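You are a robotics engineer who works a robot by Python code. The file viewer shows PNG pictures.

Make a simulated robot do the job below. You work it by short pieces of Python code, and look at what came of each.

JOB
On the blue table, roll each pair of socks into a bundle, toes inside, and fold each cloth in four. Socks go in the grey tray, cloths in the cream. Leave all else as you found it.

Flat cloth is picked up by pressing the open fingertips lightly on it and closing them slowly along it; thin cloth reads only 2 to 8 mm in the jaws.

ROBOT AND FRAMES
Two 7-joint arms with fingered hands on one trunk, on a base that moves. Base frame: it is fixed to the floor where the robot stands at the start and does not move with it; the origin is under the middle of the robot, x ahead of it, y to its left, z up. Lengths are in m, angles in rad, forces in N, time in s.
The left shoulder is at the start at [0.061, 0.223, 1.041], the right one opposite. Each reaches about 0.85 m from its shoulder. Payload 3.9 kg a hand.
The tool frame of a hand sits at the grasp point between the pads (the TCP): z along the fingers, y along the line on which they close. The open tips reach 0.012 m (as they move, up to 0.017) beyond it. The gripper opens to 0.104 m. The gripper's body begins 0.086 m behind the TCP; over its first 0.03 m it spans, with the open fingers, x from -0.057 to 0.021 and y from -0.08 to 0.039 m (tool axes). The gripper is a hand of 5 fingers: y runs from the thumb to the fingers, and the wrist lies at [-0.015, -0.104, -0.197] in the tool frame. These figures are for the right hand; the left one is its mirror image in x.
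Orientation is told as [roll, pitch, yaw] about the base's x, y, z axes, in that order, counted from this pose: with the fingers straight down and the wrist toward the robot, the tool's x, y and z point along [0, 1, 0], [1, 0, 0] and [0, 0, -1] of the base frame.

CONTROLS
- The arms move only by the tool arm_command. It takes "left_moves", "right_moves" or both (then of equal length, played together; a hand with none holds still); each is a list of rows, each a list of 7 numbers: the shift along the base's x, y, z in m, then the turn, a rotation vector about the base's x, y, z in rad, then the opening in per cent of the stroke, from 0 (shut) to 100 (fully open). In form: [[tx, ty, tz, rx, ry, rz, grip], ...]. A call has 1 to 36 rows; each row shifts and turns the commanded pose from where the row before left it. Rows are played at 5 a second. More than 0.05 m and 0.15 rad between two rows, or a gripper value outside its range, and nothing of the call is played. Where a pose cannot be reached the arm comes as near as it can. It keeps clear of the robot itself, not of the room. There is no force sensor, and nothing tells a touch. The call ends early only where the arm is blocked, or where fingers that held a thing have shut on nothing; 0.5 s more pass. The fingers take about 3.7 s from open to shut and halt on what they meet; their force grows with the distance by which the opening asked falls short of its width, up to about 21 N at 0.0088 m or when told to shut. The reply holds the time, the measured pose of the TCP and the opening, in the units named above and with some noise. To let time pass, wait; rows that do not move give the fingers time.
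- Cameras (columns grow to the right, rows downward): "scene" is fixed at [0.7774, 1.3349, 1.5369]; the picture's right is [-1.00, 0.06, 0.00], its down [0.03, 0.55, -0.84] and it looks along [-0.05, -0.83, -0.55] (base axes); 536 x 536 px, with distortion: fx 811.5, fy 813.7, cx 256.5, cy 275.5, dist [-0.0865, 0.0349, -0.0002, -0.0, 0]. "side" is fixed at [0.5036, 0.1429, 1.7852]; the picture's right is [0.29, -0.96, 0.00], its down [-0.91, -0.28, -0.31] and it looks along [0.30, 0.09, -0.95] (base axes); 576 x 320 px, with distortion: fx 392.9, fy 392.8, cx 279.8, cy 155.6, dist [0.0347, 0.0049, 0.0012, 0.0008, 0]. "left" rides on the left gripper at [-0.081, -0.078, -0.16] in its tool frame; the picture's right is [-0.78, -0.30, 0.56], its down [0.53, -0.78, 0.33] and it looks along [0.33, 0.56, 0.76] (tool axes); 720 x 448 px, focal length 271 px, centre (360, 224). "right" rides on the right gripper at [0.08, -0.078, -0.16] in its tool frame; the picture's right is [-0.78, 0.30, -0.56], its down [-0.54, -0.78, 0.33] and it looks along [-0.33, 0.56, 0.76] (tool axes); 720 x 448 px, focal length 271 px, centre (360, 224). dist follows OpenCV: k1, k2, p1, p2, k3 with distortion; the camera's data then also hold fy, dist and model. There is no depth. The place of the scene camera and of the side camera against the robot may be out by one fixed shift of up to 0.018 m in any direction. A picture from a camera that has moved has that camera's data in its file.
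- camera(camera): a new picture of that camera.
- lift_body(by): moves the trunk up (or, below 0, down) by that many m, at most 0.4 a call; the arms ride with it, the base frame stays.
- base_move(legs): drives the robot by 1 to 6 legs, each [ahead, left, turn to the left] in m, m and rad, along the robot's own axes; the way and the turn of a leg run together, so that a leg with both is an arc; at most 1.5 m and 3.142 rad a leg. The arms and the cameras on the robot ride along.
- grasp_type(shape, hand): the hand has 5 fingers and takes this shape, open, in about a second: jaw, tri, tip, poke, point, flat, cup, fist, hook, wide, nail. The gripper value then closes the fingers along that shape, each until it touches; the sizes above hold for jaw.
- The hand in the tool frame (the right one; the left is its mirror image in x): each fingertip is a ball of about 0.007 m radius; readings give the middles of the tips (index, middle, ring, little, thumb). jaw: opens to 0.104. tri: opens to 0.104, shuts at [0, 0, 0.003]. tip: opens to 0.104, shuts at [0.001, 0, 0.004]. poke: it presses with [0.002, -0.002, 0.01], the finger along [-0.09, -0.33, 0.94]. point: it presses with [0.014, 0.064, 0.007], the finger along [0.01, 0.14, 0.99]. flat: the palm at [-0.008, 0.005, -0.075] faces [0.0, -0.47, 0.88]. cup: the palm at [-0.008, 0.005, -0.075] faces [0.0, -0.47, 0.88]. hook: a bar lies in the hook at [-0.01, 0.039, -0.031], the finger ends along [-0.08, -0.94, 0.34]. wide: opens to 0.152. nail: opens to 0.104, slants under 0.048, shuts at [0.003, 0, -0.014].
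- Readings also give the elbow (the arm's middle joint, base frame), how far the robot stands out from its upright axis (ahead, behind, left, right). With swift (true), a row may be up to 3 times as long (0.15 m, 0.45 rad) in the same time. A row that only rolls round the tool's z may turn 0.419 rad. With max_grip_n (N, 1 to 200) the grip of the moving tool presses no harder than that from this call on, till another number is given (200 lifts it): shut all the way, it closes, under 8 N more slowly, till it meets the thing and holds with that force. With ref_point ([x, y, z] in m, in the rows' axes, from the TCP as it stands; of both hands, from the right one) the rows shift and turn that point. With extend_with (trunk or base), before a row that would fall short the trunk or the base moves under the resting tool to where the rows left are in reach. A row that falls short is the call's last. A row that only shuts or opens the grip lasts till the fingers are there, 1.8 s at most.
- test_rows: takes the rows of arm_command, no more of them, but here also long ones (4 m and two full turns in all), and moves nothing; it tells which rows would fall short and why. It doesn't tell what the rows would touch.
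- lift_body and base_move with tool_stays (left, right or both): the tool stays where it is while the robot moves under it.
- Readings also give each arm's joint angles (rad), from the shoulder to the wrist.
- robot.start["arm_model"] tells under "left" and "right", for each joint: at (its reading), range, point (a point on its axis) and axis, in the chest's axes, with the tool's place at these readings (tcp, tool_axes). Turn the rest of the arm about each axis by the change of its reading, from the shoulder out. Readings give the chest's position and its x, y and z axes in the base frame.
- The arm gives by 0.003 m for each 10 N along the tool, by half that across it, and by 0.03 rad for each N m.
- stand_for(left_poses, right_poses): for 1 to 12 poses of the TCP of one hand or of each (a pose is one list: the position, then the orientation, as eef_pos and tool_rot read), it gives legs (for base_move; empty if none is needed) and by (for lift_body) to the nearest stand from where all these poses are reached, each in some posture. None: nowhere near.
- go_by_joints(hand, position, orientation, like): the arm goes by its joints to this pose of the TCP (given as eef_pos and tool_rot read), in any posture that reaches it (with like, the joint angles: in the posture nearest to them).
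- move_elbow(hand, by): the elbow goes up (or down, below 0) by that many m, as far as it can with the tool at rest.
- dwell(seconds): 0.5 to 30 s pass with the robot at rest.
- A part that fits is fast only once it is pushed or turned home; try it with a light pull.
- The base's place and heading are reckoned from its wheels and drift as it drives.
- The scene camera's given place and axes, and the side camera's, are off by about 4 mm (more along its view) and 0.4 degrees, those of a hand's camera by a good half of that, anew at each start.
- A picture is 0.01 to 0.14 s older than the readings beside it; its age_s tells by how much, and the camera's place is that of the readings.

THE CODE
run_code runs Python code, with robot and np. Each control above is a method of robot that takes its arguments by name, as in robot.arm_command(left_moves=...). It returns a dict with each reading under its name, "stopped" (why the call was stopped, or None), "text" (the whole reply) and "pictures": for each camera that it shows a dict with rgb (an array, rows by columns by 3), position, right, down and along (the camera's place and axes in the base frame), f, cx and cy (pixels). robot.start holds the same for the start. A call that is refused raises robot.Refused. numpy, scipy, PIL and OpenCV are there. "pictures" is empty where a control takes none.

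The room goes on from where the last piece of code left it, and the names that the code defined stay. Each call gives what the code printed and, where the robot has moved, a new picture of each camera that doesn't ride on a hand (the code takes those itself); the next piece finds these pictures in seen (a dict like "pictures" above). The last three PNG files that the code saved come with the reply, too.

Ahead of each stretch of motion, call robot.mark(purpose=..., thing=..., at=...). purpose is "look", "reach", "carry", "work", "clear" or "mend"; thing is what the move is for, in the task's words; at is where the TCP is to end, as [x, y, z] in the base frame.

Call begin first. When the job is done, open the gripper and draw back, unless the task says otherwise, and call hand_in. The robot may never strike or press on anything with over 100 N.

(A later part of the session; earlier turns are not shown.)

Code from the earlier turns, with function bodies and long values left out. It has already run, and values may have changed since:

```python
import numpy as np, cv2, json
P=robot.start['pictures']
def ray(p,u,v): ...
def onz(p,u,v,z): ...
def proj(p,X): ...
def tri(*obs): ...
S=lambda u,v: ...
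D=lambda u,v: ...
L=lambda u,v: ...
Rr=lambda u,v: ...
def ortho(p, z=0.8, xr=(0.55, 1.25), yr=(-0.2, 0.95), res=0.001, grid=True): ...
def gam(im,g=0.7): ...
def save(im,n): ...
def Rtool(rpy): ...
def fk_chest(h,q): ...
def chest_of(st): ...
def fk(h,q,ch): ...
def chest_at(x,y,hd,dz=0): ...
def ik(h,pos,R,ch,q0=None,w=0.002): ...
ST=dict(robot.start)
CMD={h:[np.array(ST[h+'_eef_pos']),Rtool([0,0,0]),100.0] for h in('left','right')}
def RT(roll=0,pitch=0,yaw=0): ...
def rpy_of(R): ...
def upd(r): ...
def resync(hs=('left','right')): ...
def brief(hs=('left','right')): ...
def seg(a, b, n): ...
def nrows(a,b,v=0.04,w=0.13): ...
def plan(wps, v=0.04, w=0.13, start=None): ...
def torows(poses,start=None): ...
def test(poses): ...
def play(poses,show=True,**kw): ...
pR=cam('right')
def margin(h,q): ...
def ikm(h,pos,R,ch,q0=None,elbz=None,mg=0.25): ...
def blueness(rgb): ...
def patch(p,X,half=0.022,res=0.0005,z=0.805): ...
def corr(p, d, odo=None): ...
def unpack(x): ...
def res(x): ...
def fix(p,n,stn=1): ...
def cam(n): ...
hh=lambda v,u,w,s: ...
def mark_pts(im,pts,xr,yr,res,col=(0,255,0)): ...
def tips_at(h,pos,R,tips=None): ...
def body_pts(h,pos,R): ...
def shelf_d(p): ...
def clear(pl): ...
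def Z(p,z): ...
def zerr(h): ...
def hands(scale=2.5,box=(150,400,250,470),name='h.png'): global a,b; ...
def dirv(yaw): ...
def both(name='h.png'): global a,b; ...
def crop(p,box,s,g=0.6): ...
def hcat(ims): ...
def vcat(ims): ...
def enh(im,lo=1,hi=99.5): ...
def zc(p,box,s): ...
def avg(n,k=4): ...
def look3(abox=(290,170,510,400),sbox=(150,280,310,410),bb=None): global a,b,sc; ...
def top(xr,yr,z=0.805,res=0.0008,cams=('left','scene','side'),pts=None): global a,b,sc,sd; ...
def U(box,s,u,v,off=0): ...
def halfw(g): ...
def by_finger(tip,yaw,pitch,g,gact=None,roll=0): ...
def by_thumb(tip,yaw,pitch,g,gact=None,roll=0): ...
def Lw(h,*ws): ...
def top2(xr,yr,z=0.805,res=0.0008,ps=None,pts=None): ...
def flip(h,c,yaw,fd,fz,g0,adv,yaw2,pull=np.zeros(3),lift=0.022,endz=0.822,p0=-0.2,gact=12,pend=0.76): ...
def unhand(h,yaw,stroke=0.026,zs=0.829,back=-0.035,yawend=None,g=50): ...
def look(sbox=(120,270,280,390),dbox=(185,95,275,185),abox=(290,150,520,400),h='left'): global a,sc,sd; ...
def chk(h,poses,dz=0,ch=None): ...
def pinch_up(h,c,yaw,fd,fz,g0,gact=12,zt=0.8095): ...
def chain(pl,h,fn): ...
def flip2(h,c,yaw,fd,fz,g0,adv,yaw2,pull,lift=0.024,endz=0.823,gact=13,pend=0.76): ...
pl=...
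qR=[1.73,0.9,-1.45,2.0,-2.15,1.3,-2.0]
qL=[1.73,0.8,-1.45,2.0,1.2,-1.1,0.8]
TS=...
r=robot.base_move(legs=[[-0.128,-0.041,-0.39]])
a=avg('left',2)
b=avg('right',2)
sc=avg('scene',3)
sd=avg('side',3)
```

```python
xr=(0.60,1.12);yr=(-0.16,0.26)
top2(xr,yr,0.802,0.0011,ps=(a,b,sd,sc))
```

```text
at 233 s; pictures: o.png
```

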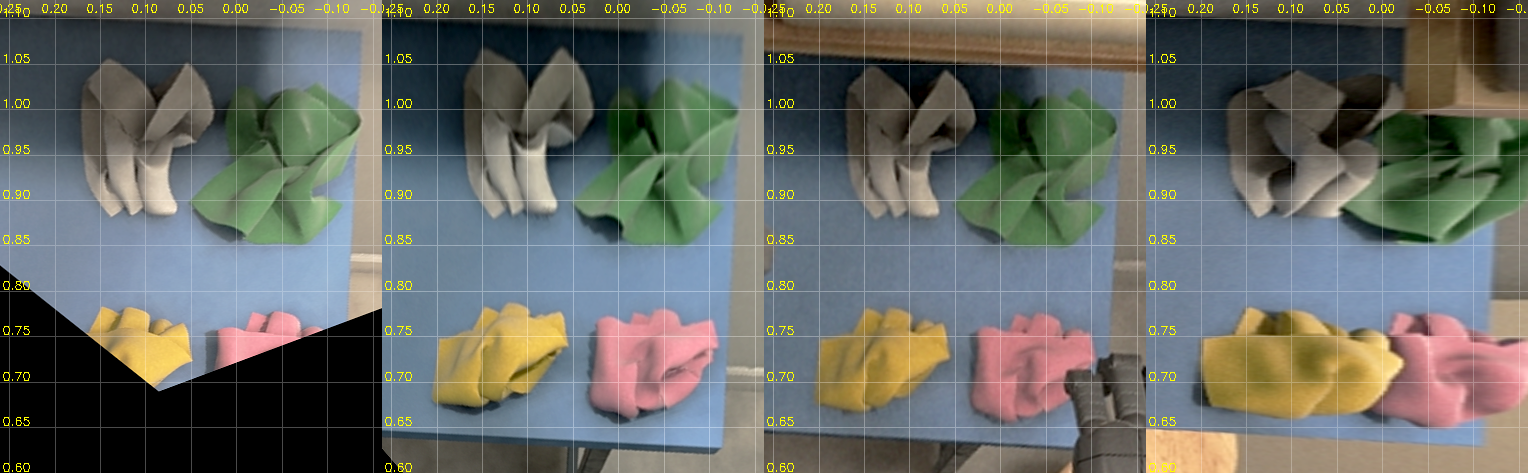

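```python
CMD['left'][2]=65; CMD['right'][2]=60
pY=np.array([0.722,0.181,0])
pl=plan([{'left':([0.76,0.21,1.22],RT(0,-0.38,-0.42),50),'right':([0.60,-0.02,1.17],RT(0,-0.4,0.05),55),'n':2},
         {'left':([0.73,0.195,1.0],RT(0,-0.15,-0.3),34),'right':([0.64,-0.08,1.04],RT(0,-0.35,0.25),50),'n':6},
         {'left':(Z(pY,0.865),RT(0,-0.02,-0.2),30),'right':([0.655,-0.09,1.0],RT(0,-0.35,0.3),50),'n':4}])
clear(pl); r=robot.test_rows(**torows(pl)); print(r['text'][:200])
if 'short' not in r['text']:
    r=play(pl)
    a=avg('left',2); b=avg('right',2); sc=avg('scene',3); sd=avg('side',3)
    save(hcat([zc(a,(290,130,640,400),2),zc(sc,(190,150,320,290),3.8)]),'h.png')
    top2((0.64,0.82),(0.08,0.26),0.803,0.0005,ps=(a,b,sc),pts=tips_at('left',CMD['left'][0],CMD['left'][1]))
```

```text
left rows 12 shelf clearance 0.077 at 3 body over table 0.087
right rows 12 shelf clearance 0.167 at 11 body over table 0.225
right hand would fall short: row 11, 12 (row 11: joint 1, 7 at its end (1 is at the shoulder); short by 0.012 m and 0.017 rad; another posture of the arm reaches the last pose; with extend_with the ro
at 233 s; pictures: scene, side
```

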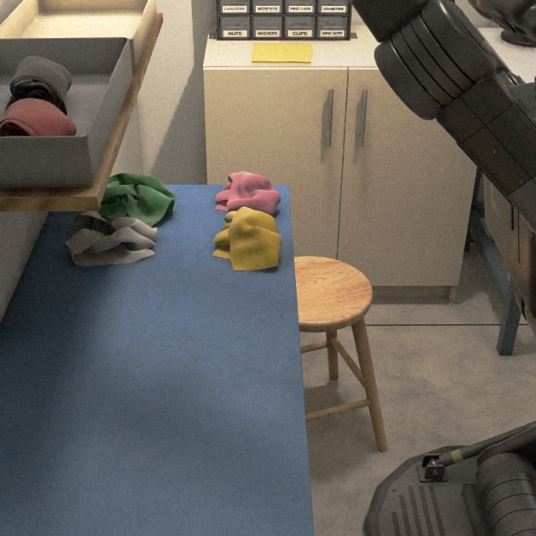

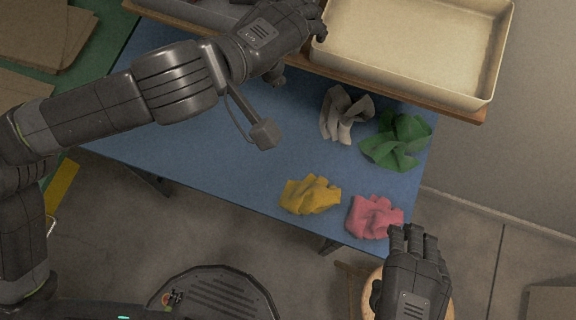

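```python
ch=chest_of(ST); q0=np.array(ST['right_joint angles'])
for tp,tr in[([0.66,-0.08,1.02],(0,-0.4,0.3)),([0.66,-0.08,1.10],(0,-0.8,0.4)),([0.66,-0.05,1.15],(0,-1.0,0.5))]:
    q1,e,pts=ikm('right',np.array(tp),RT(*tr),ch,q0=[1.5,1.0,-1.0,2.0,1.0,-1.0,0.5]); print(tp,e.round(4),q1.round(2),pts[3].round(2))
    A=np.array(ST['right_eef_pos']);B=np.array(tp)
    for t in np.linspace(0,1,7):
        p_,R_,pts=fk('right',q0+(q1-q0)*t,ch); s_=np.clip((p_-A)@(B-A)/((B-A)@(B-A)),0,1)
        print('   ',p_.round(2),'off %.2f'%np.linalg.norm(p_-A-s_*(B-A)),end='')
    print()
```

```text
[0.66, -0.08, 1.02] 0.0 [ 0.68  0.93  0.52  2.12  1.35 -1.71  0.04] [ 0.38 -0.17  0.88]
    [0.57 0.01 1.22] off 0.00    [0.52 0.18 1.26] off 0.18    [0.44 0.2  1.39] off 0.28    [0.49 0.06 1.49] off 0.29    [ 0.64 -0.08  1.43] off 0.24    [ 0.73 -0.12  1.22] off 0.17    [ 0.66 -0.08  1.02] off 0.00
[0.66, -0.08, 1.1] 0.0 [ 2.03  1.87 -1.34  2.09  2.08 -0.62 -0.29] [ 0.2  -0.21  1.02]
    [0.57 0.01 1.22] off 0.00    [0.52 0.12 1.2 ] off 0.12    [0.46 0.16 1.29] off 0.20    [0.5  0.09 1.4 ] off 0.21    [ 0.61 -0.04  1.4 ] off 0.19    [ 0.69 -0.11  1.25] off 0.14    [ 0.66 -0.08  1.1 ] off 0.00
[0.66, -0.05, 1.15] 0.0 [ 2.2   1.83 -1.45  2.1   2.27 -0.51 -0.43] [ 0.22 -0.22  1.01]
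    [0.57 0.01 1.22] off 0.00    [0.51 0.12 1.2 ] off 0.13    [0.44 0.16 1.29] off 0.21    [0.47 0.1  1.41] off 0.23    [ 0.59 -0.02  1.42] off 0.20    [ 0.68 -0.09  1.29] off 0.14    [ 0.66 -0.05  1.15] off 0.00
at 233 s; pictures: none, as the robot has not moved
```

```python
for sp,sr in[([0.72,-0.10,1.08],(0,-0.75,0.1)),([0.70,-0.10,1.06],(0,-0.9,0.15)),([0.70,-0.06,1.05],(0,-1.0,0.3))]:
    qa=q0
    for t in(0.3,0.6,1.0):
        pp=np.array(ST['right_eef_pos'])*(1-t)+np.array(sp)*t; rr=np.array(ST['right_tool_rot'])*(1-t)+np.array(sr)*t
        qa,e,pts=ikm('right',pp,RT(*rr),ch,q0=qa)
    print(sp,e.round(4),qa.round(2),pts[3].round(2))
    tp,tr=[0.70,-0.08,1.02],(0,-0.6,0.3)
    qb,e,pts=ikm('right',np.array(tp),RT(*tr),ch,q0=np.r_[qa[:4],qa[4]+np.pi,-qa[5],qa[6]+np.pi]); print('  ->',e.round(4),qb.round(2),pts[3].round(2))
    print('  ',[fk('right',qa+(qb-qa)*t,ch)[0].round(2).tolist() for t in np.linspace(0,1,7)])
```

```text
[0.72, -0.1, 1.08] 0.0 [ 2.12  1.72 -1.49  2.13 -1.87  0.65 -2.68] [ 0.25 -0.22  1.03]
  -> 0.0 [ 2.11  1.76 -1.58  2.1   1.66 -0.65  0.03] [ 0.24 -0.22  1.02]
   [[0.72, -0.1, 1.08], [0.7, -0.01, 1.13], [0.68, -0.02, 1.22], [0.7, -0.09, 1.25], [0.73, -0.16, 1.2], [0.74, -0.15, 1.09], [0.7, -0.08, 1.02]]
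[0.7, -0.1, 1.06] 0.0 [ 2.18  1.88 -1.67  2.21 -1.91  0.38 -2.74] [ 0.21 -0.21  1.  ]
  -> 0.0 [ 2.2   1.76 -1.66  2.1   1.65 -0.67  0.03] [ 0.24 -0.22  1.02]
   [[0.7, -0.1, 1.06], [0.68, -0.04, 1.13], [0.68, -0.06, 1.2], [0.69, -0.14, 1.22], [0.72, -0.19, 1.16], [0.73, -0.17, 1.07], [0.7, -0.08, 1.02]]
[0.7, -0.06, 1.05] 0.0 [ 1.83  1.87 -1.52  2.23 -1.9   0.04 -2.75] [ 0.2  -0.21  1.03]
  -> 0.0 [ 1.89  1.76 -1.39  2.1   1.69 -0.61  0.02] [ 0.23 -0.22  1.04]
   [[0.7, -0.06, 1.05], [0.69, -0.04, 1.12], [0.7, -0.09, 1.18], [0.71, -0.16, 1.18], [0.73, -0.2, 1.12], [0.73, -0.17, 1.05], [0.7, -0.08, 1.02]]
at 233 s; pictures: none, as the robot has not moved
```

```python
pl=plan([{'left':([0.76,0.21,1.22],RT(0,-0.38,-0.42),50),'right':([0.60,0.0,1.19],RT(0,-0.5,0.02),55),'n':2},
         {'left':([0.73,0.195,1.0],RT(0,-0.15,-0.3),34),'right':([0.665,-0.04,1.10],RT(0,-0.8,0.18),50),'n':6},
         {'left':(Z(pY,0.865),RT(0,-0.02,-0.2),30),'right':([0.70,-0.06,1.05],RT(0,-1.0,0.28),50),'n':4}])
r=robot.test_rows(**torows(pl)); print(r['text'][:200])
if 'short' not in r['text']:
    r=play(pl)
    qa=np.array(ST['right_joint angles']); tp,tr=[0.70,-0.08,1.02],(0,-0.6,0.3)
    qb,e,pts=ikm('right',np.array(tp),RT(*tr),chest_of(ST),q0=np.r_[qa[:4],qa[4]+np.pi,-abs(qa[5]),qa[6]+np.pi]); print(qb.round(2),e)
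    path=np.array([fk('right',qa+(qb-qa)*t,chest_of(ST))[0] for t in np.linspace(0,1,11)]); print(path.min(0),path.max(0))
    if path[:,0].max()<0.77 and path[:,1].max()<0.03 and e<0.002:
        r=robot.go_by_joints(hand='right',position=tp,orientation=list(tr),like=qb.tolist()); upd(r); resync(['right']); brief()
    a=avg('left',2); b=avg('right',2); sc=avg('scene',3); sd=avg('side',3)
    save(hcat([zc(a,(290,130,640,400),2),zc(sc,(190,150,320,290),3.8)]),'h.png')
    top2((0.64,0.82),(0.08,0.26),0.803,0.0005,ps=(a,sc),pts=tips_at('left',CMD['left'][0],CMD['left'][1]))
```

```text
every row is in reach
left fingertips at the last pose, as now bent (base frame): [[0.761, 0.166, 0.861], [0.765, 0.182, 0.861], [0.768, 0.198, 0.865], [0.774, 0.212, 0.878], [0.681, 0.188, 0.86]]
rig
l [0.7237, 0.179, 0.8642] [0.004, -0.021, -0.199] w 0.0319 err mm [ 1.7 -2.  -0.8] er [ 0.004 -0.002  0.001] q [2.124, -0.03, -1.876, 1.681, 1.216, -1.23, 1.684] elb [0.62, 0.506, 1.153]
r [0.6998, -0.0601, 1.0496] [0.0, -0.998, 0.283] w 0.0516 err mm [-0.2 -0.1 -0.4] er [-0.001  0.002  0.003] q [2.03, 1.881, -1.674, 2.248, -1.932, 0.113, -2.752] elb [0.201, -0.21, 1.016]
t 236.2 stopped None chest [0.2661, 0.3255, 1.0469]
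[ 2.09  1.76 -1.56  2.11  1.66 -0.65  0.03] 4.491519613468464e-06
[ 0.6854 -0.1981  1.02  ] [ 0.7282 -0.0382  1.1983]
l [0.7232, 0.1793, 0.8638] [0.004, -0.021, -0.199] w 0.0319 err mm [ 1.2 -1.7 -1.2] er [ 0.004 -0.002  0.001] q [2.126, -0.028, -1.876, 1.684, 1.216, -1.232, 1.686] elb [0.62, 0.506, 1.153]
r [0.7002, -0.0803, 1.0202] [0.0, -0.604, 0.3] w 0.0516 err mm [0. 0. 0.] er [0. 0. 0.] q [1.967, 1.768, -1.452, 2.107, 1.691, -0.625, 0.012] elb [0.234, -0.219, 1.033]
t 242.1 stopped None chest [0.2664, 0.3255, 1.0464]
at 242 s; pictures: scene, side, h.png, o.png
```

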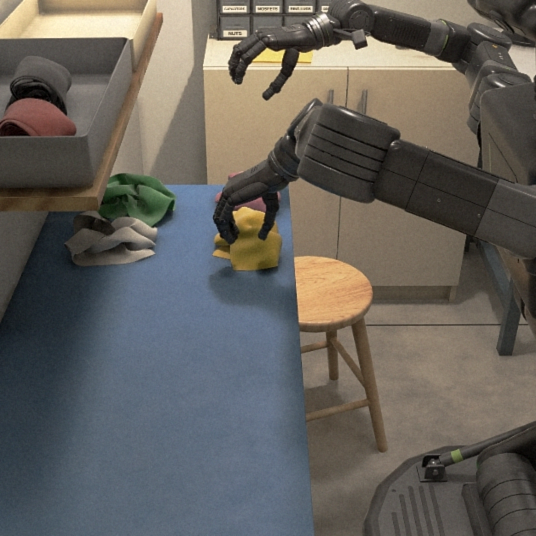

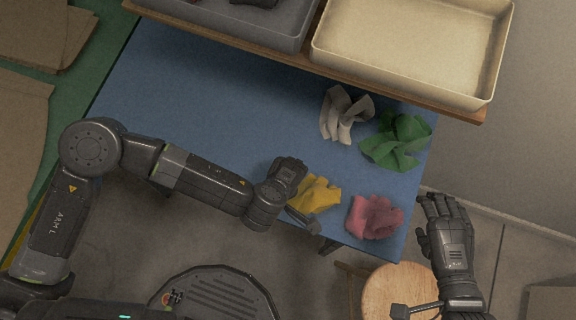

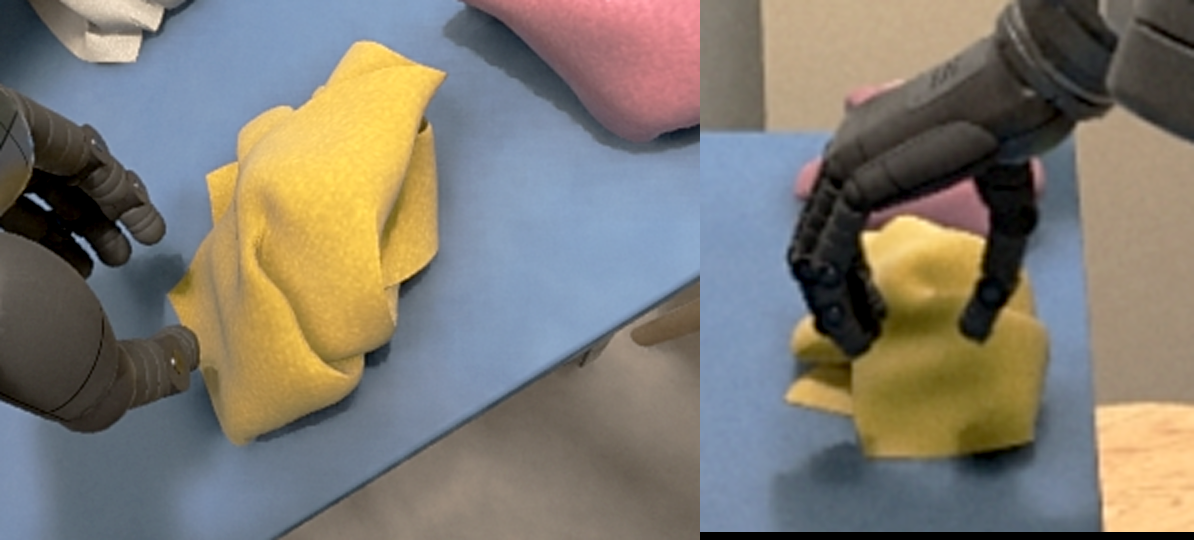

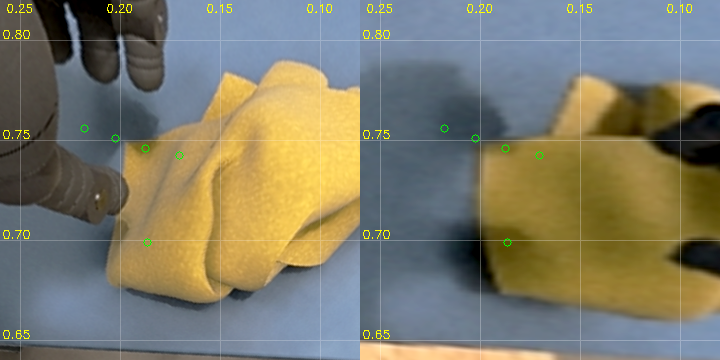

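```python
CMD['left'][0]=CMD['left'][0]+[0.001,-0.0015,-0.0008]
pY=np.array([0.7235,0.181,0.8115]); yw=-0.1
robot.mark(purpose='reach',thing='yellow cloth',at=pY.tolist())
pl=plan(Lw('left',((Z(pY,0.83),RT(0,-0.02,yw),26),2),((pY,None,26),3),((pY,None,26),1),((pY,None,0),6),((pY,None,0),2)))
r=play(pl,max_grip_n=10); print(ST['left_fingertips']); a0=avg('left',2)
robot.mark(purpose='work',thing='yellow cloth',at=[0.72,0.42,1.2])
pl=plan(Lw('left',(([0.725,0.20,0.87],RT(0,-0.05,-0.12),0),3),(([0.73,0.27,0.97],RT(0,-0.15,-0.2),0),4)))
r=play(pl); print(ST['left_fingertips'])
a=avg('left',2); sc=avg('scene',3)
save(hcat([zc(a0,(290,130,560,400),1.9),zc(a,(290,130,560,400),1.9),zc(sc,(170,120,330,330),2.5)]),'h.png')
```

```text
l [0.7237, 0.1807, 0.8128] [-0.005, -0.021, -0.103] w 0.0097 err mm [ 0.2 -0.3  1.3] er [-0.005 -0.    -0.003] q [1.864, -0.026, -1.78, 1.662, 0.988, -1.415, 1.744] elb [0.638, 0.505, 1.073]
t 245.8 stopped None chest [0.2657, 0.3257, 1.0474]
[[-0.0057, 0.0102, 0.0025], [0.0119, 0.0095, 0.0025], [0.0269, 0.0073, 0.0001], [0.0434, 0.0091, -0.0123], [-0.0016, -0.0058, 0.0015]]
l [0.7298, 0.2696, 0.9701] [0.002, -0.148, -0.199] w 0.0043 err mm [-0.2 -0.4  0.1] er [0.002 0.002 0.001] q [2.124, 0.307, -1.587, 1.946, 1.14, -1.478, 1.534] elb [0.615, 0.615, 1.155]
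t 247.7 stopped None chest [0.266, 0.3264, 1.0467]
[[-0.0071, 0.0089, 0.0043], [0.0108, 0.0073, 0.0032], [0.0269, 0.0038, 0.0001], [0.043, 0.0049, -0.0116], [-0.0002, -0.0057, 0.0008]]
at 249 s; pictures: scene, side, h.png
```

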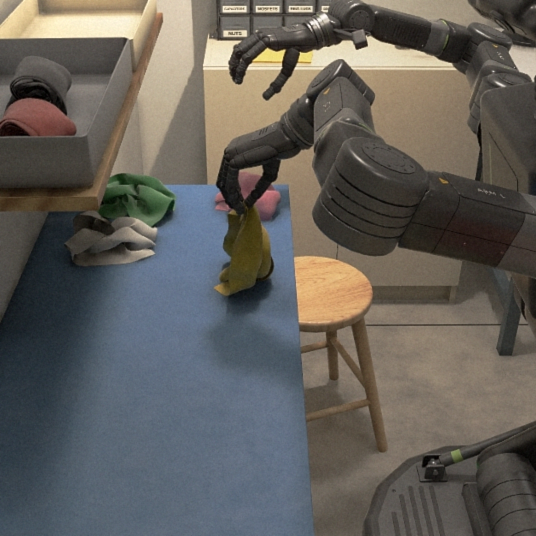

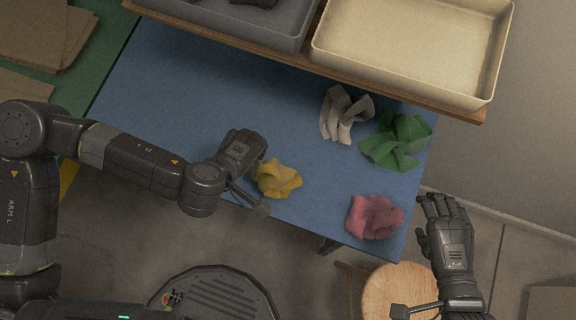

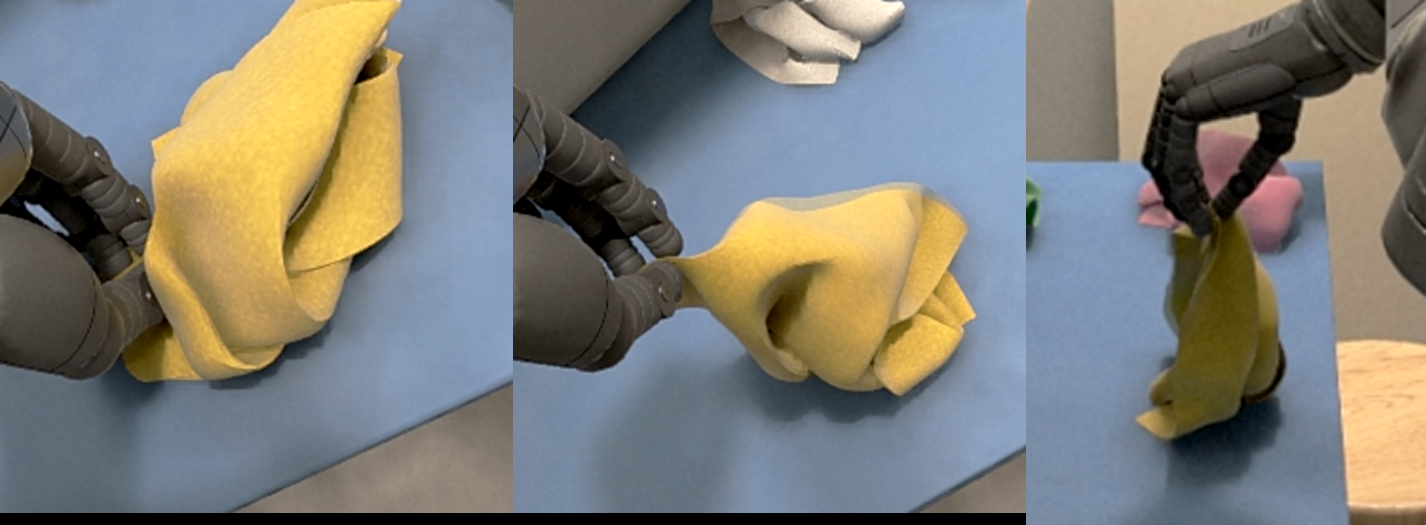

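```python
pl=plan([{'left':([0.745,0.37,1.10],RT(0,-0.25,-0.25),0),'right':([0.70,0.03,1.01],RT(0,-0.65,0.45),50),'n':5},
         {'left':([0.75,0.44,1.19],RT(0,-0.35,-0.3),0),'right':([0.70,0.17,0.99],RT(0,-0.7,0.6),50),'n':5}])
clear(pl); r=play(pl); print(ST['left_fingertips'])
r=robot.dwell(seconds=0.5) if False else None
a=avg('left',2); b=avg('right',2); sc=avg('scene',3); sd=avg('side',3)
save(hcat([zc(b,(0,0,400,448),1.4),zc(sc,(140,60,330,400),1.85),zc(a,(300,180,560,448),2.2)]),'h.png')
```

```text
left rows 10 shelf clearance 0.090 at 4 body over table 0.220
right rows 10 shelf clearance 0.135 at 0 body over table 0.210
l [0.7506, 0.4402, 1.1896] [0.0, -0.347, -0.299] w 0.0043 err mm [ 0.6  0.2 -0.4] er [0.001 0.003 0.001] q [2.377, 0.778, -1.318, 1.843, 1.438, -1.456, 0.883] elb [0.523, 0.756, 1.188]
r [0.7, 0.1707, 0.9898] [0.0, -0.698, 0.599] w 0.0516 err mm [ 0.   0.7 -0.2] er [-0.001  0.002 -0.001] q [1.843, 1.328, -1.515, 2.45, 0.693, -0.564, 1.038] elb [0.376, -0.214, 1.05]
t 251.5 stopped None chest [0.2666, 0.3277, 1.0465]
[[-0.0071, 0.0089, 0.0043], [0.0108, 0.0073, 0.0032], [0.0269, 0.0038, 0.0001], [0.043, 0.0049, -0.0116], [-0.0002, -0.0057, 0.0008]]
at 253 s; pictures: scene, side, h.png
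```

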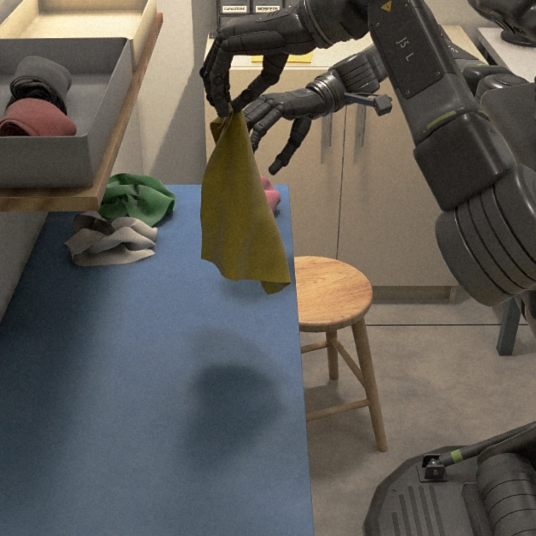

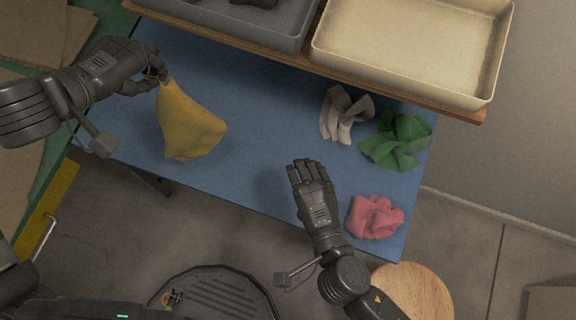

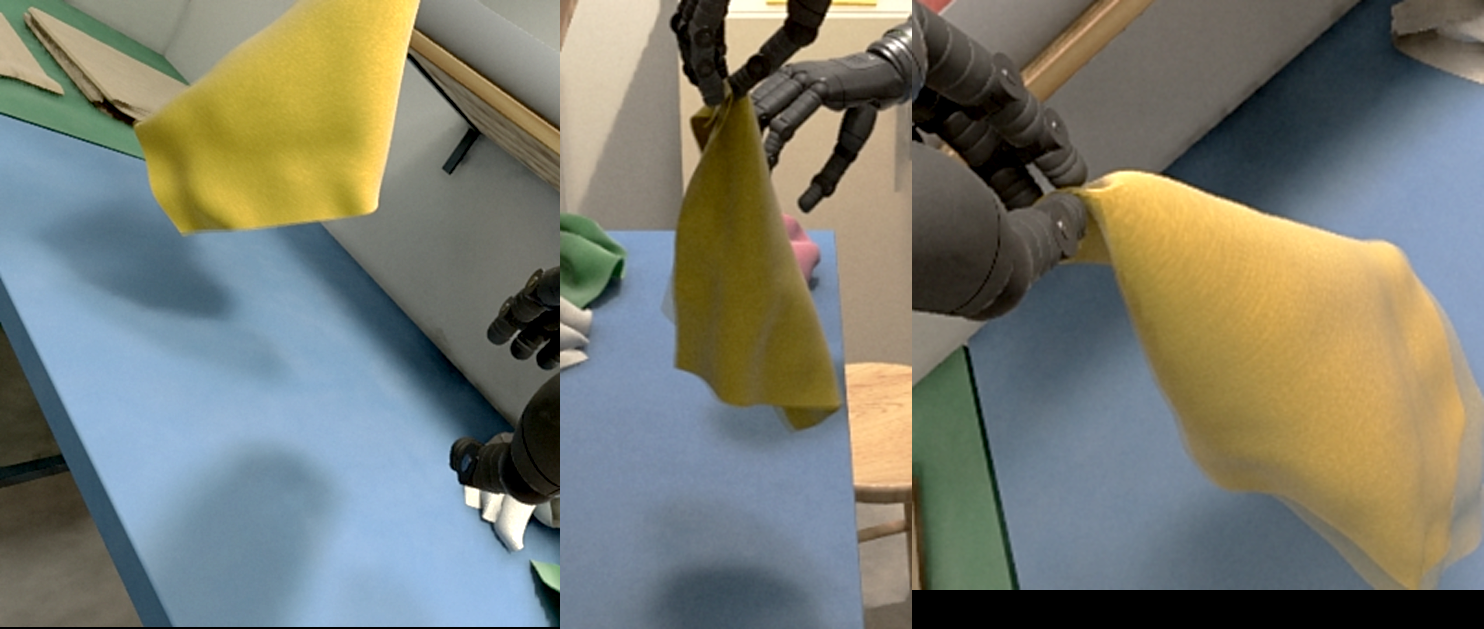

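```python
a=avg('left',1); b=avg('right',1); sc=avg('scene',2); sd=avg('side',2); print(ST['time'])
def zg(p,box,s,step=20):
    im=zc(p,box,s); c0,r0,c1,r1=box
    for u in range((c0//step+1)*step,c1,step):
        x=int((u-c0+.5)*s); cv2.line(im,(x,0),(x,8),(255,0,0),1); cv2.putText(im,str(u),(x-12,20),0,0.36,(255,0,0),1)
    for v in range((r0//step+1)*step,r1,step):
        y=int((v-r0+.5)*s); cv2.line(im,(0,y),(8,y),(255,0,0),1); cv2.putText(im,str(v),(10,y+4),0,0.36,(255,0,0),1)
    return im
class Panel:
    def __init__(s,items):
        s.items=items; s.off=[]; x=0; ims=[]
        for p,box,k in items:
            im=zc(p,box,k); s.off.append(x); x+=im.shape[1]; ims.append(im)
        s.im=hcat(ims); save(s.im,'h.png')
    def pt(s,u,v):
        i=max(j for j,o in enumerate(s.off) if o<=u); p,box,k=s.items[i]
        return (p,*U(box,k,u,v,s.off[i]))
    def tri(s,*uv): return tri(*[s.pt(*x) for x in uv])
    def z(s,uv,z): return onz(*s.pt(*uv),z)
    def show(s,X):
        im=s.im.copy()
        for (p,box,k),o in zip(s.items,s.off):
            for j,(u,v) in enumerate(proj(p,X)):
                if box[0]<=u<box[2] and box[1]<=v<box[3]:
                    c=(int((u-box[0]+.5)*k+o),int((v-box[1]+.5)*k)); cv2.circle(im,c,4,(255,0,0),1); cv2.putText(im,str(j),(c[0]+5,c[1]),0,0.45,(255,0,0),1)
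        save(im,'h.png')
PN=Panel([(b,(70,0,320,190),2.2),(sc,(180,90,310,310),2.6),(sd,(140,60,240,175),4),(a,(350,230,600,448),1.8)])
```

```text
251.5
at 256 s; pictures: h.png
```

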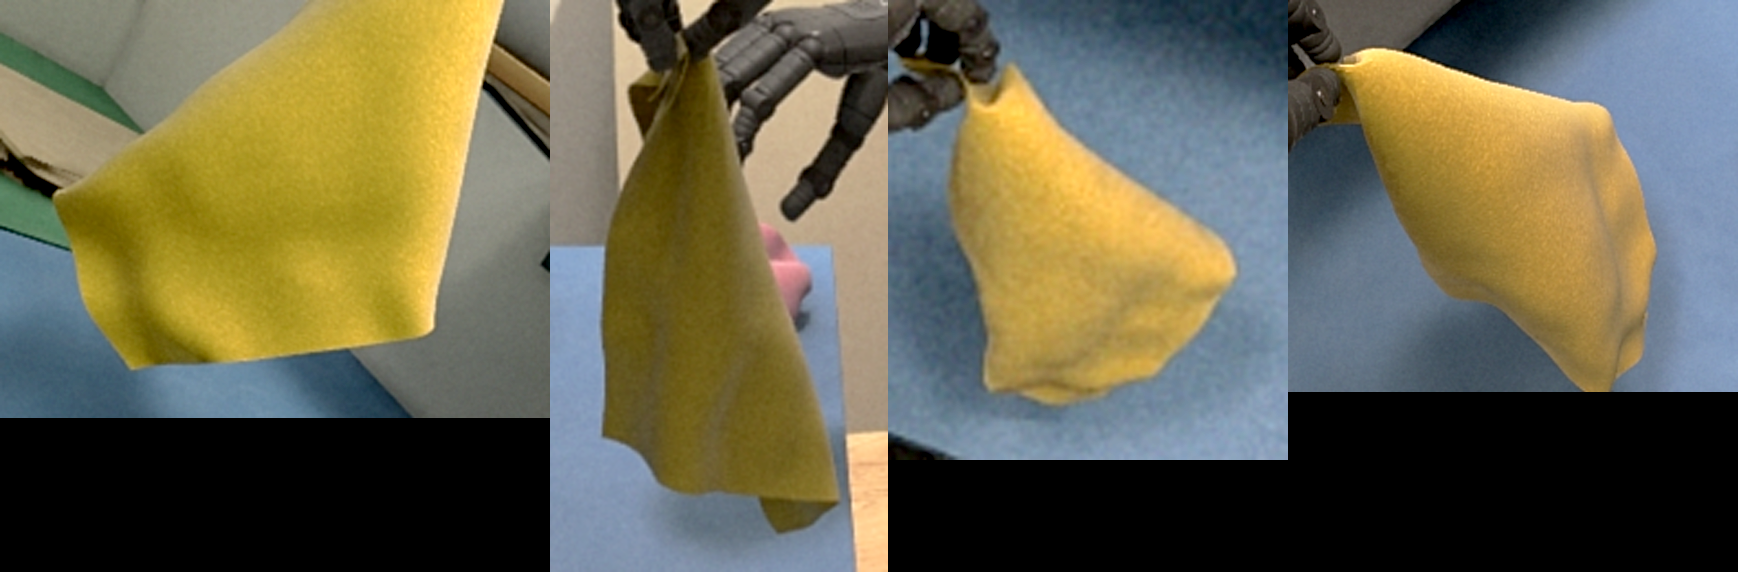

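```python
print('bottom',PN.tri((132,368),(782,532)))
print('near fold',PN.tri((57,196),(837,500),(990,388)))
print('right fold',PN.tri((432,330),(1235,272)))
o,r_=ray(*PN.pt(603,436)); print([ (o+r_*(y-o[1])/r_[1]).round(3) for y in(0.40,0.45,0.5,0.55)])
r=robot.dwell(seconds=2); upd(r)
fr=[cam('scene') for i in range(3)]
sc=fr[-1]; b=cam('right'); sd=cam('side'); a=cam('left')
im=np.mean([f['rgb'] for f in fr],0).astype(np.uint8)
cr=cv2.resize(im[90:310,180:310],None,fx=4,fy=4,interpolation=cv2.INTER_CUBIC).astype(np.float32)
save(np.clip((cr-20)*2.2,0,255).astype(np.uint8),'h.png')
```

```text
bottom (array([0.7044, 0.4157, 0.9013]), [0.0007, 0.0007])
near fold (array([0.6796, 0.4619, 0.9508]), [0.0003, 0.0003, 0.0002])
right fold (array([0.7692, 0.3445, 0.995 ]), [0.0006, 0.0006])
[array([0.797, 0.4  , 0.954]), array([0.795, 0.45 , 0.985]), array([0.794, 0.5  , 1.016]), array([0.793, 0.55 , 1.047])]
at 258 s; pictures: scene, side, h.png
```

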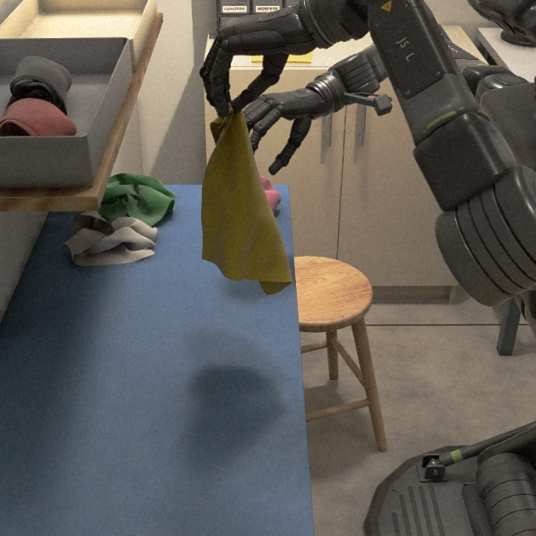

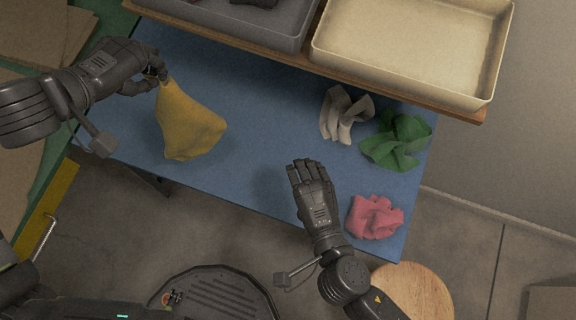

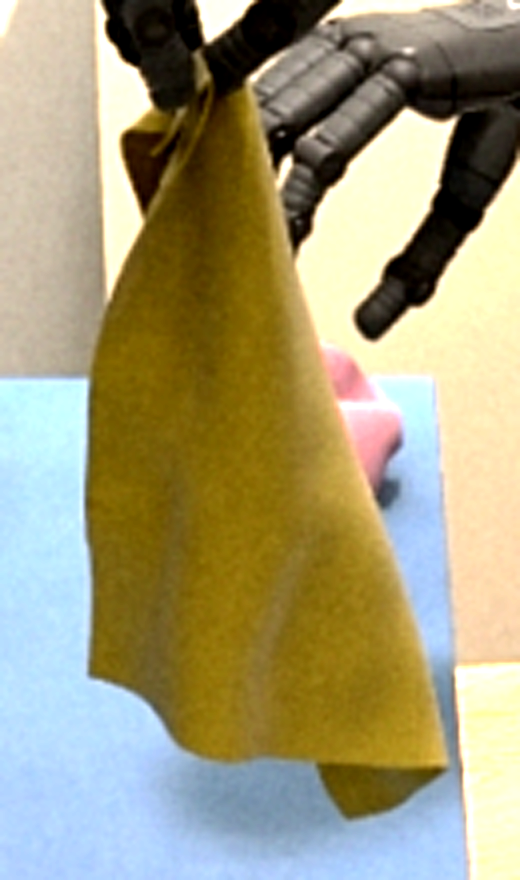

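```python
def Rzy(z,y):
    z=np.array(z,float); z/=np.linalg.norm(z); y=np.array(y,float); y-=z*(y@z); y/=np.linalg.norm(y); return np.array([np.cross(y,z),y,z]).T
def Rside(h,az,el=0.0):
    # fingers along azimuth az, elevation el; index finger on top
    z=[np.cos(az)*np.cos(el),np.sin(az)*np.cos(el),np.sin(el)]
    return Rzy(z,dirv(az-np.pi/2) if h=='right' else dirv(az+np.pi/2))
pl=plan([{'left':([0.735,0.43,1.175],RT(0,-0.35,-2.0),0),'right':([0.74,0.24,0.97],Rside('right',1.9,-0.35),60),'n':18}])
clear(pl); r=robot.test_rows(**torows(pl)); print(r['text'][:250])
if 'short' not in r['text']:
    r=play(pl); r=robot.dwell(seconds=1.5); upd(r)
    a=cam('left'); b=cam('right'); sc=cam('scene'); sd=cam('side')
    PN=Panel([(b,(100,0,480,400),1.5),(sc,(170,100,330,330),2.6),(sd,(130,60,260,190),3.5)])
```

```text
left rows 18 shelf clearance 0.076 at 17 body over table 0.400
right rows 18 shelf clearance 0.124 at 10 body over table 0.138
every row is in reach
left fingertips at the last pose, as now bent (base frame): [[0.725, 0.424, 1.175], [0.742, 0.417, 1.175], [0.758, 0.416, 1.176], [0.774, 0.411, 1.188], [0.736, 0.434, 1.173]]
right fingertips at the last pose, as now bent (base
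l [0.7353, 0.4296, 1.176] [-0.005, -0.351, -1.998] w 0.0041 err mm [ 0.3 -0.4  1. ] er [0.001 0.005 0.   ] q [2.037, 0.478, -0.99, 0.956, 2.421, -1.878, -0.901] elb [0.606, 0.672, 1.131]
r [0.7396, 0.2406, 0.9701] [1.227, 0.005, 0.333] w 0.0616 err mm [-0.4  0.6  0.1] er [0.004 0.007 0.004] q [1.583, 1.004, -1.388, 1.841, 2.405, -0.559, 0.398] elb [0.472, -0.171, 1.008]
t 261.9 stopped None chest [0.2685, 0.3277, 1.0443]
at 264 s; pictures: scene, side, h.png
```

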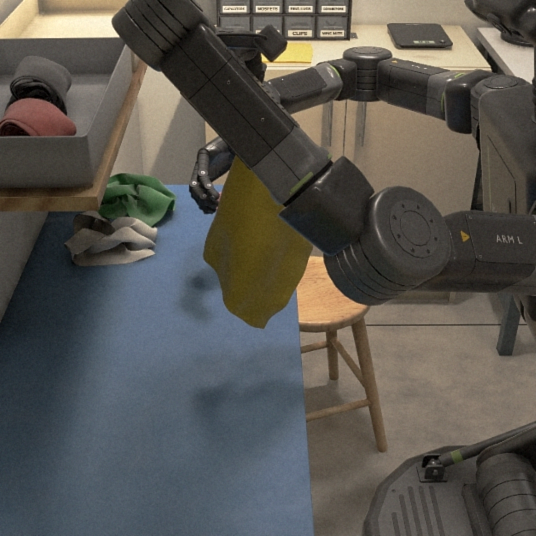

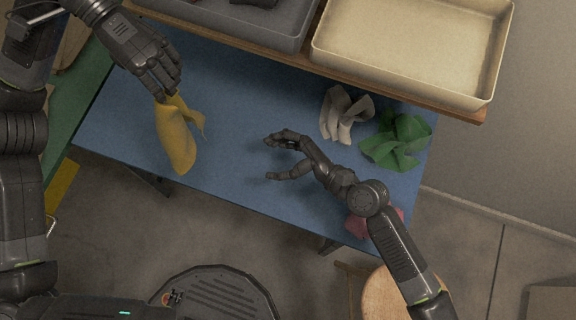

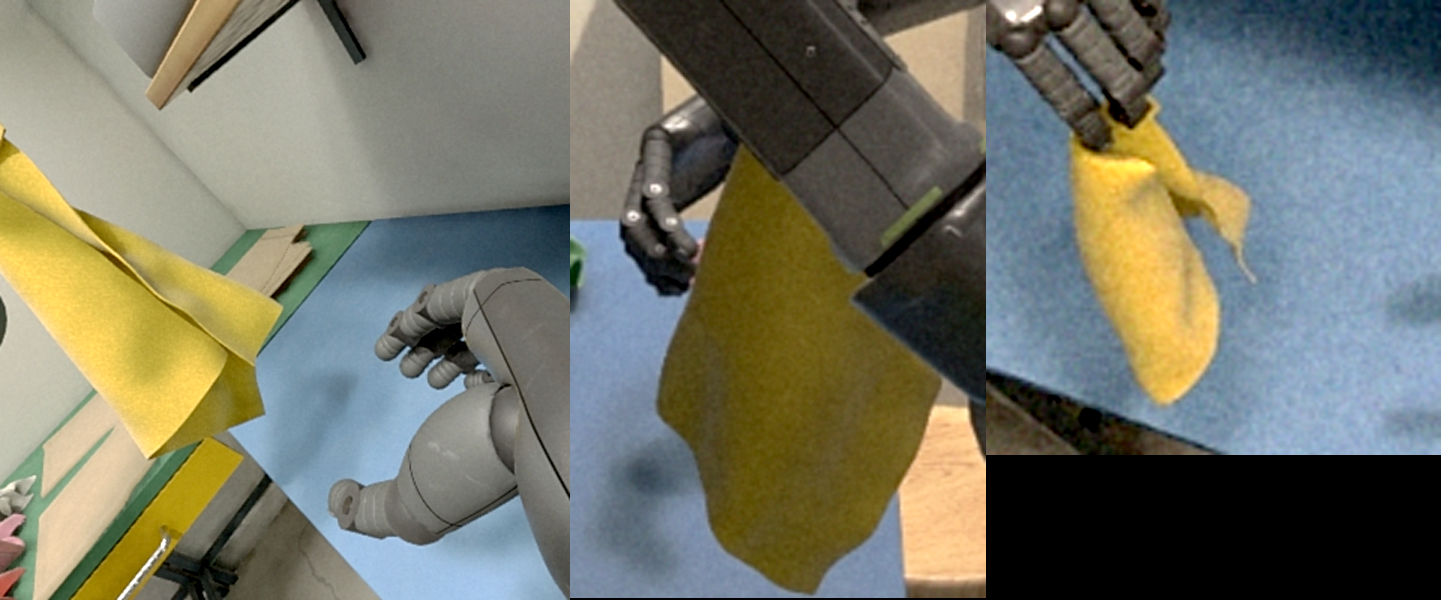

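```python
print('B',PN.tri((254,365),(1254,280)))
print('right fold',PN.tri((150,458),(1165,402)))
print('near fold',PN.tri((281,307),(658,408),(1250,203)))
print('D',PN.tri((263,413),(812,592)))
A=np.array(ST['left_eef_pos'])
o,r_=ray(*PN.pt(226,349))
for t in np.arange(0.28,0.42,0.02): X=o+r_*t; print(X.round(3),np.linalg.norm(X-A).round(3))
a=cam('left'); b=avg('right',2); sd=avg('side',3)
PN=Panel([(b,(130,120,310,320),3.2),(sd,(150,80,220,185),6),(a,(330,200,600,448),2.2)])
```

```text
B (array([0.7372, 0.3838, 0.9705]), [0.0005, 0.0005])
right fold (array([0.6468, 0.4055, 0.9772]), [0.0001, 0.0001])
near fold (array([0.7897, 0.4106, 0.9659]), [0.0054, 0.0041, 0.0048])
D (array([0.715 , 0.4749, 0.8889]), [0.0009, 0.0009])
[0.732 0.36  1.003] 0.186
[0.733 0.379 0.996] 0.187
[0.735 0.397 0.989] 0.189
[0.736 0.416 0.982] 0.194
[0.738 0.435 0.975] 0.201
[0.739 0.454 0.968] 0.209
[0.741 0.472 0.961] 0.219
at 264 s; pictures: h.png
```

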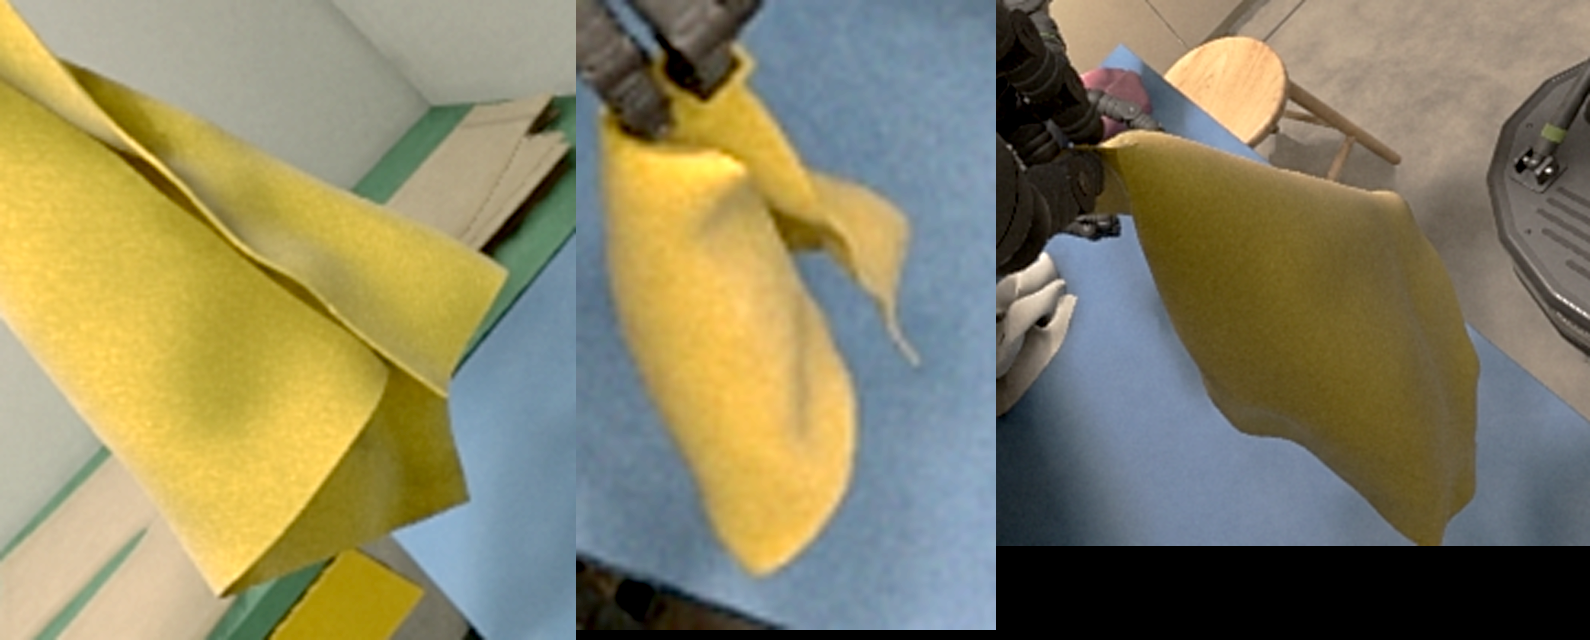

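```python
robot.mark(purpose='work',thing='yellow cloth',at=[0.81,0.63,0.82])
pl=plan([{'left':([0.725,0.37,1.14],RT(0,-0.35,-2.0),0),'right':([0.72,0.10,0.97],RT(0.6,-0.25,0.33),50),'n':5},
         {'left':([0.725,0.31,1.10],RT(0,-0.35,-1.98),0),'right':([0.72,0.03,0.97],RT(0.2,-0.35,0.33),40),'n':4},
         {'left':([0.73,0.36,1.04],RT(0,-0.35,-1.95),0),'n':3},
         {'left':([0.745,0.47,0.94],RT(0,-0.38,-1.9),0),'n':4},
         {'left':([0.785,0.58,0.86],RT(0,-0.4,-1.85),0),'n':4},
         {'left':([0.81,0.635,0.83],RT(0,-0.35,-1.8),0),'n':3}])
clear(pl); r=robot.test_rows(**torows(pl)); print(r['text'][:250])
if 'short' not in r['text']:
    r=play(pl)
    a=cam('left'); b=cam('right'); sc=avg('scene',2); sd=avg('side',2)
    PN=Panel([(a,(200,60,600,400),1.5),(sc,(90,290,310,480),2.6),(sd,(110,50,260,190),3.5)])
```

```text
left rows 24 shelf clearance 0.022 at 14 body over table 0.055
right rows 24 shelf clearance 0.123 at 7 body over table 0.145
every row is in reach
left fingertips at the last pose, as now bent (base frame): [[0.801, 0.627, 0.83], [0.819, 0.625, 0.83], [0.836, 0.626, 0.831], [0.852, 0.624, 0.843], [0.81, 0.639, 0.828]]
right fingertips at the last pose, as now bent (base fr
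l [0.8103, 0.6354, 0.8303] [-0.007, -0.354, -1.801] w 0.0041 err mm [0.3 0.4 0.3] er [-0.002  0.007 -0.003] q [1.443, 0.78, -1.035, 0.735, 2.18, -1.847, -1.695] elb [0.562, 0.756, 0.975]
r [0.7205, 0.0309, 0.97] [0.202, -0.34, 0.332] w 0.0427 err mm [0.5 0.9 0. ] er [-0.001  0.01   0.003] q [1.82, 1.477, -1.379, 2.107, 1.62, -0.787, 0.332] elb [0.329, -0.223, 1.047]
t 269.1 stopped None chest [0.2672, 0.328, 1.0466]
at 269 s; pictures: scene, side, h.png
```

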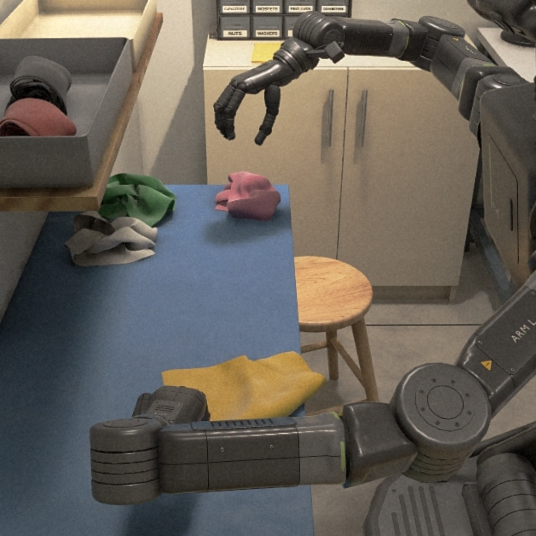

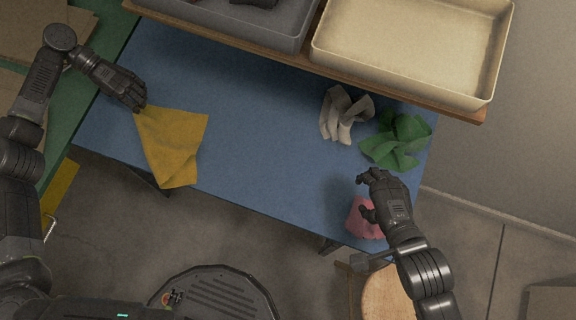

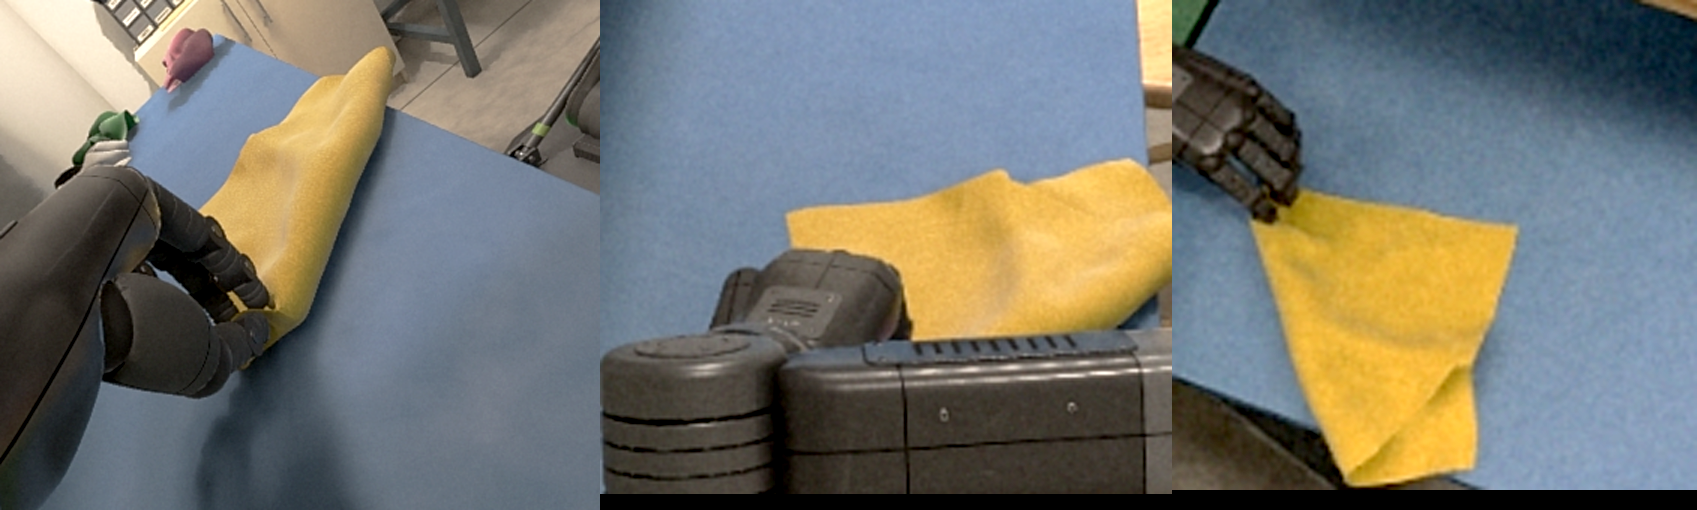

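```python
print('C',PN.tri((1461,366),(1003,172),(250,133)),'fold',PN.tri((1350,485),(388,47)),'D',PN.tri((1475,468),(1130,160)),'B',PN.tri((1518,228),(787,213)))
top2((0.58,0.95),(0.30,0.72),0.803,0.0008,ps=(sd,sc,b))
```

```text
C (array([0.7381, 0.4488, 0.8203]), [0.0043, 0.0011, 0.0032]) fold (array([0.6292, 0.494 , 0.8146]), [0.0009, 0.0009]) D (array([0.6678, 0.4176, 0.8011]), [0.0005, 0.0005]) B (array([0.856 , 0.4536, 0.8013]), [0.0002, 0.0002])
at 269 s; pictures: o.png
```

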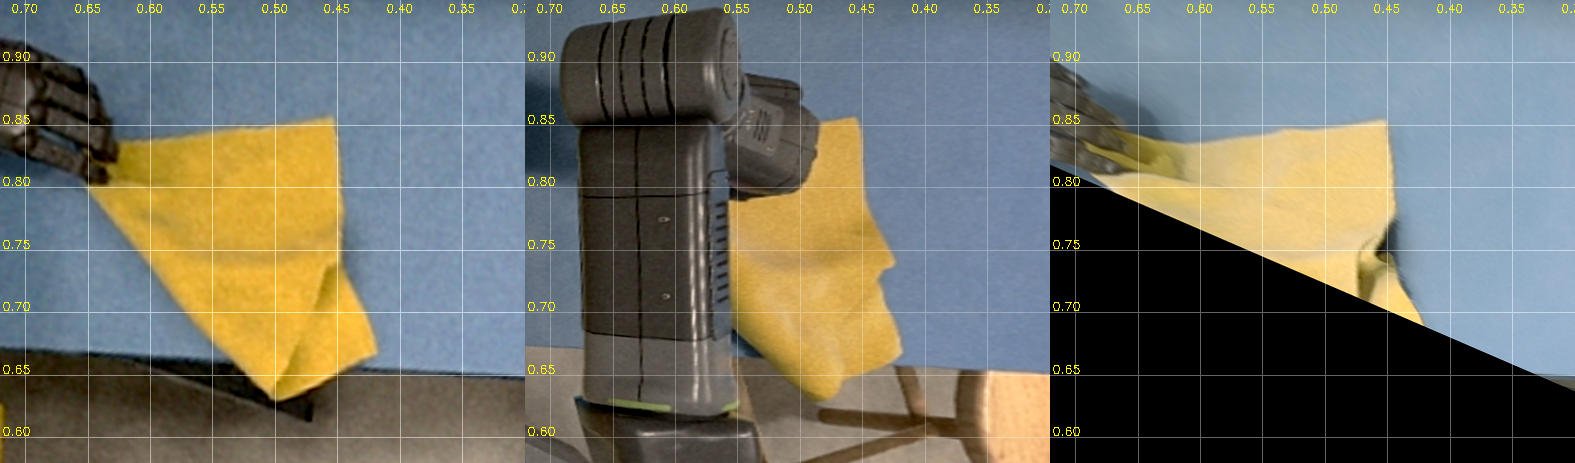

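```python
b=avg('right',3); a=avg('left',3); sd=avg('side',5)
uv=proj(b,[[0.75,0.47,0.81]])[0]; print(uv)
def zy(p,box,s):
    c0,r0,c1,r1=box; im=cv2.resize(p['rgb'][r0:r1,c0:c1],None,fx=s,fy=s,interpolation=cv2.INTER_CUBIC).astype(np.float32)
    g=im.mean(2); bl=cv2.GaussianBlur(g,(0,0),6*s/3); out=im*(1+2.5*((g-bl)/(bl+5)))[...,None]
    return enh(np.clip(out,0,255).astype(np.uint8))
save(hcat([zy(b,(0,0,200,170),3.4),zy(a,(320,80,480,320),2.6),zy(sd,(125,95,220,195),5.5)]),'h.png')
```

```text
[ 43.8431 113.1889]
at 269 s; pictures: h.png
```

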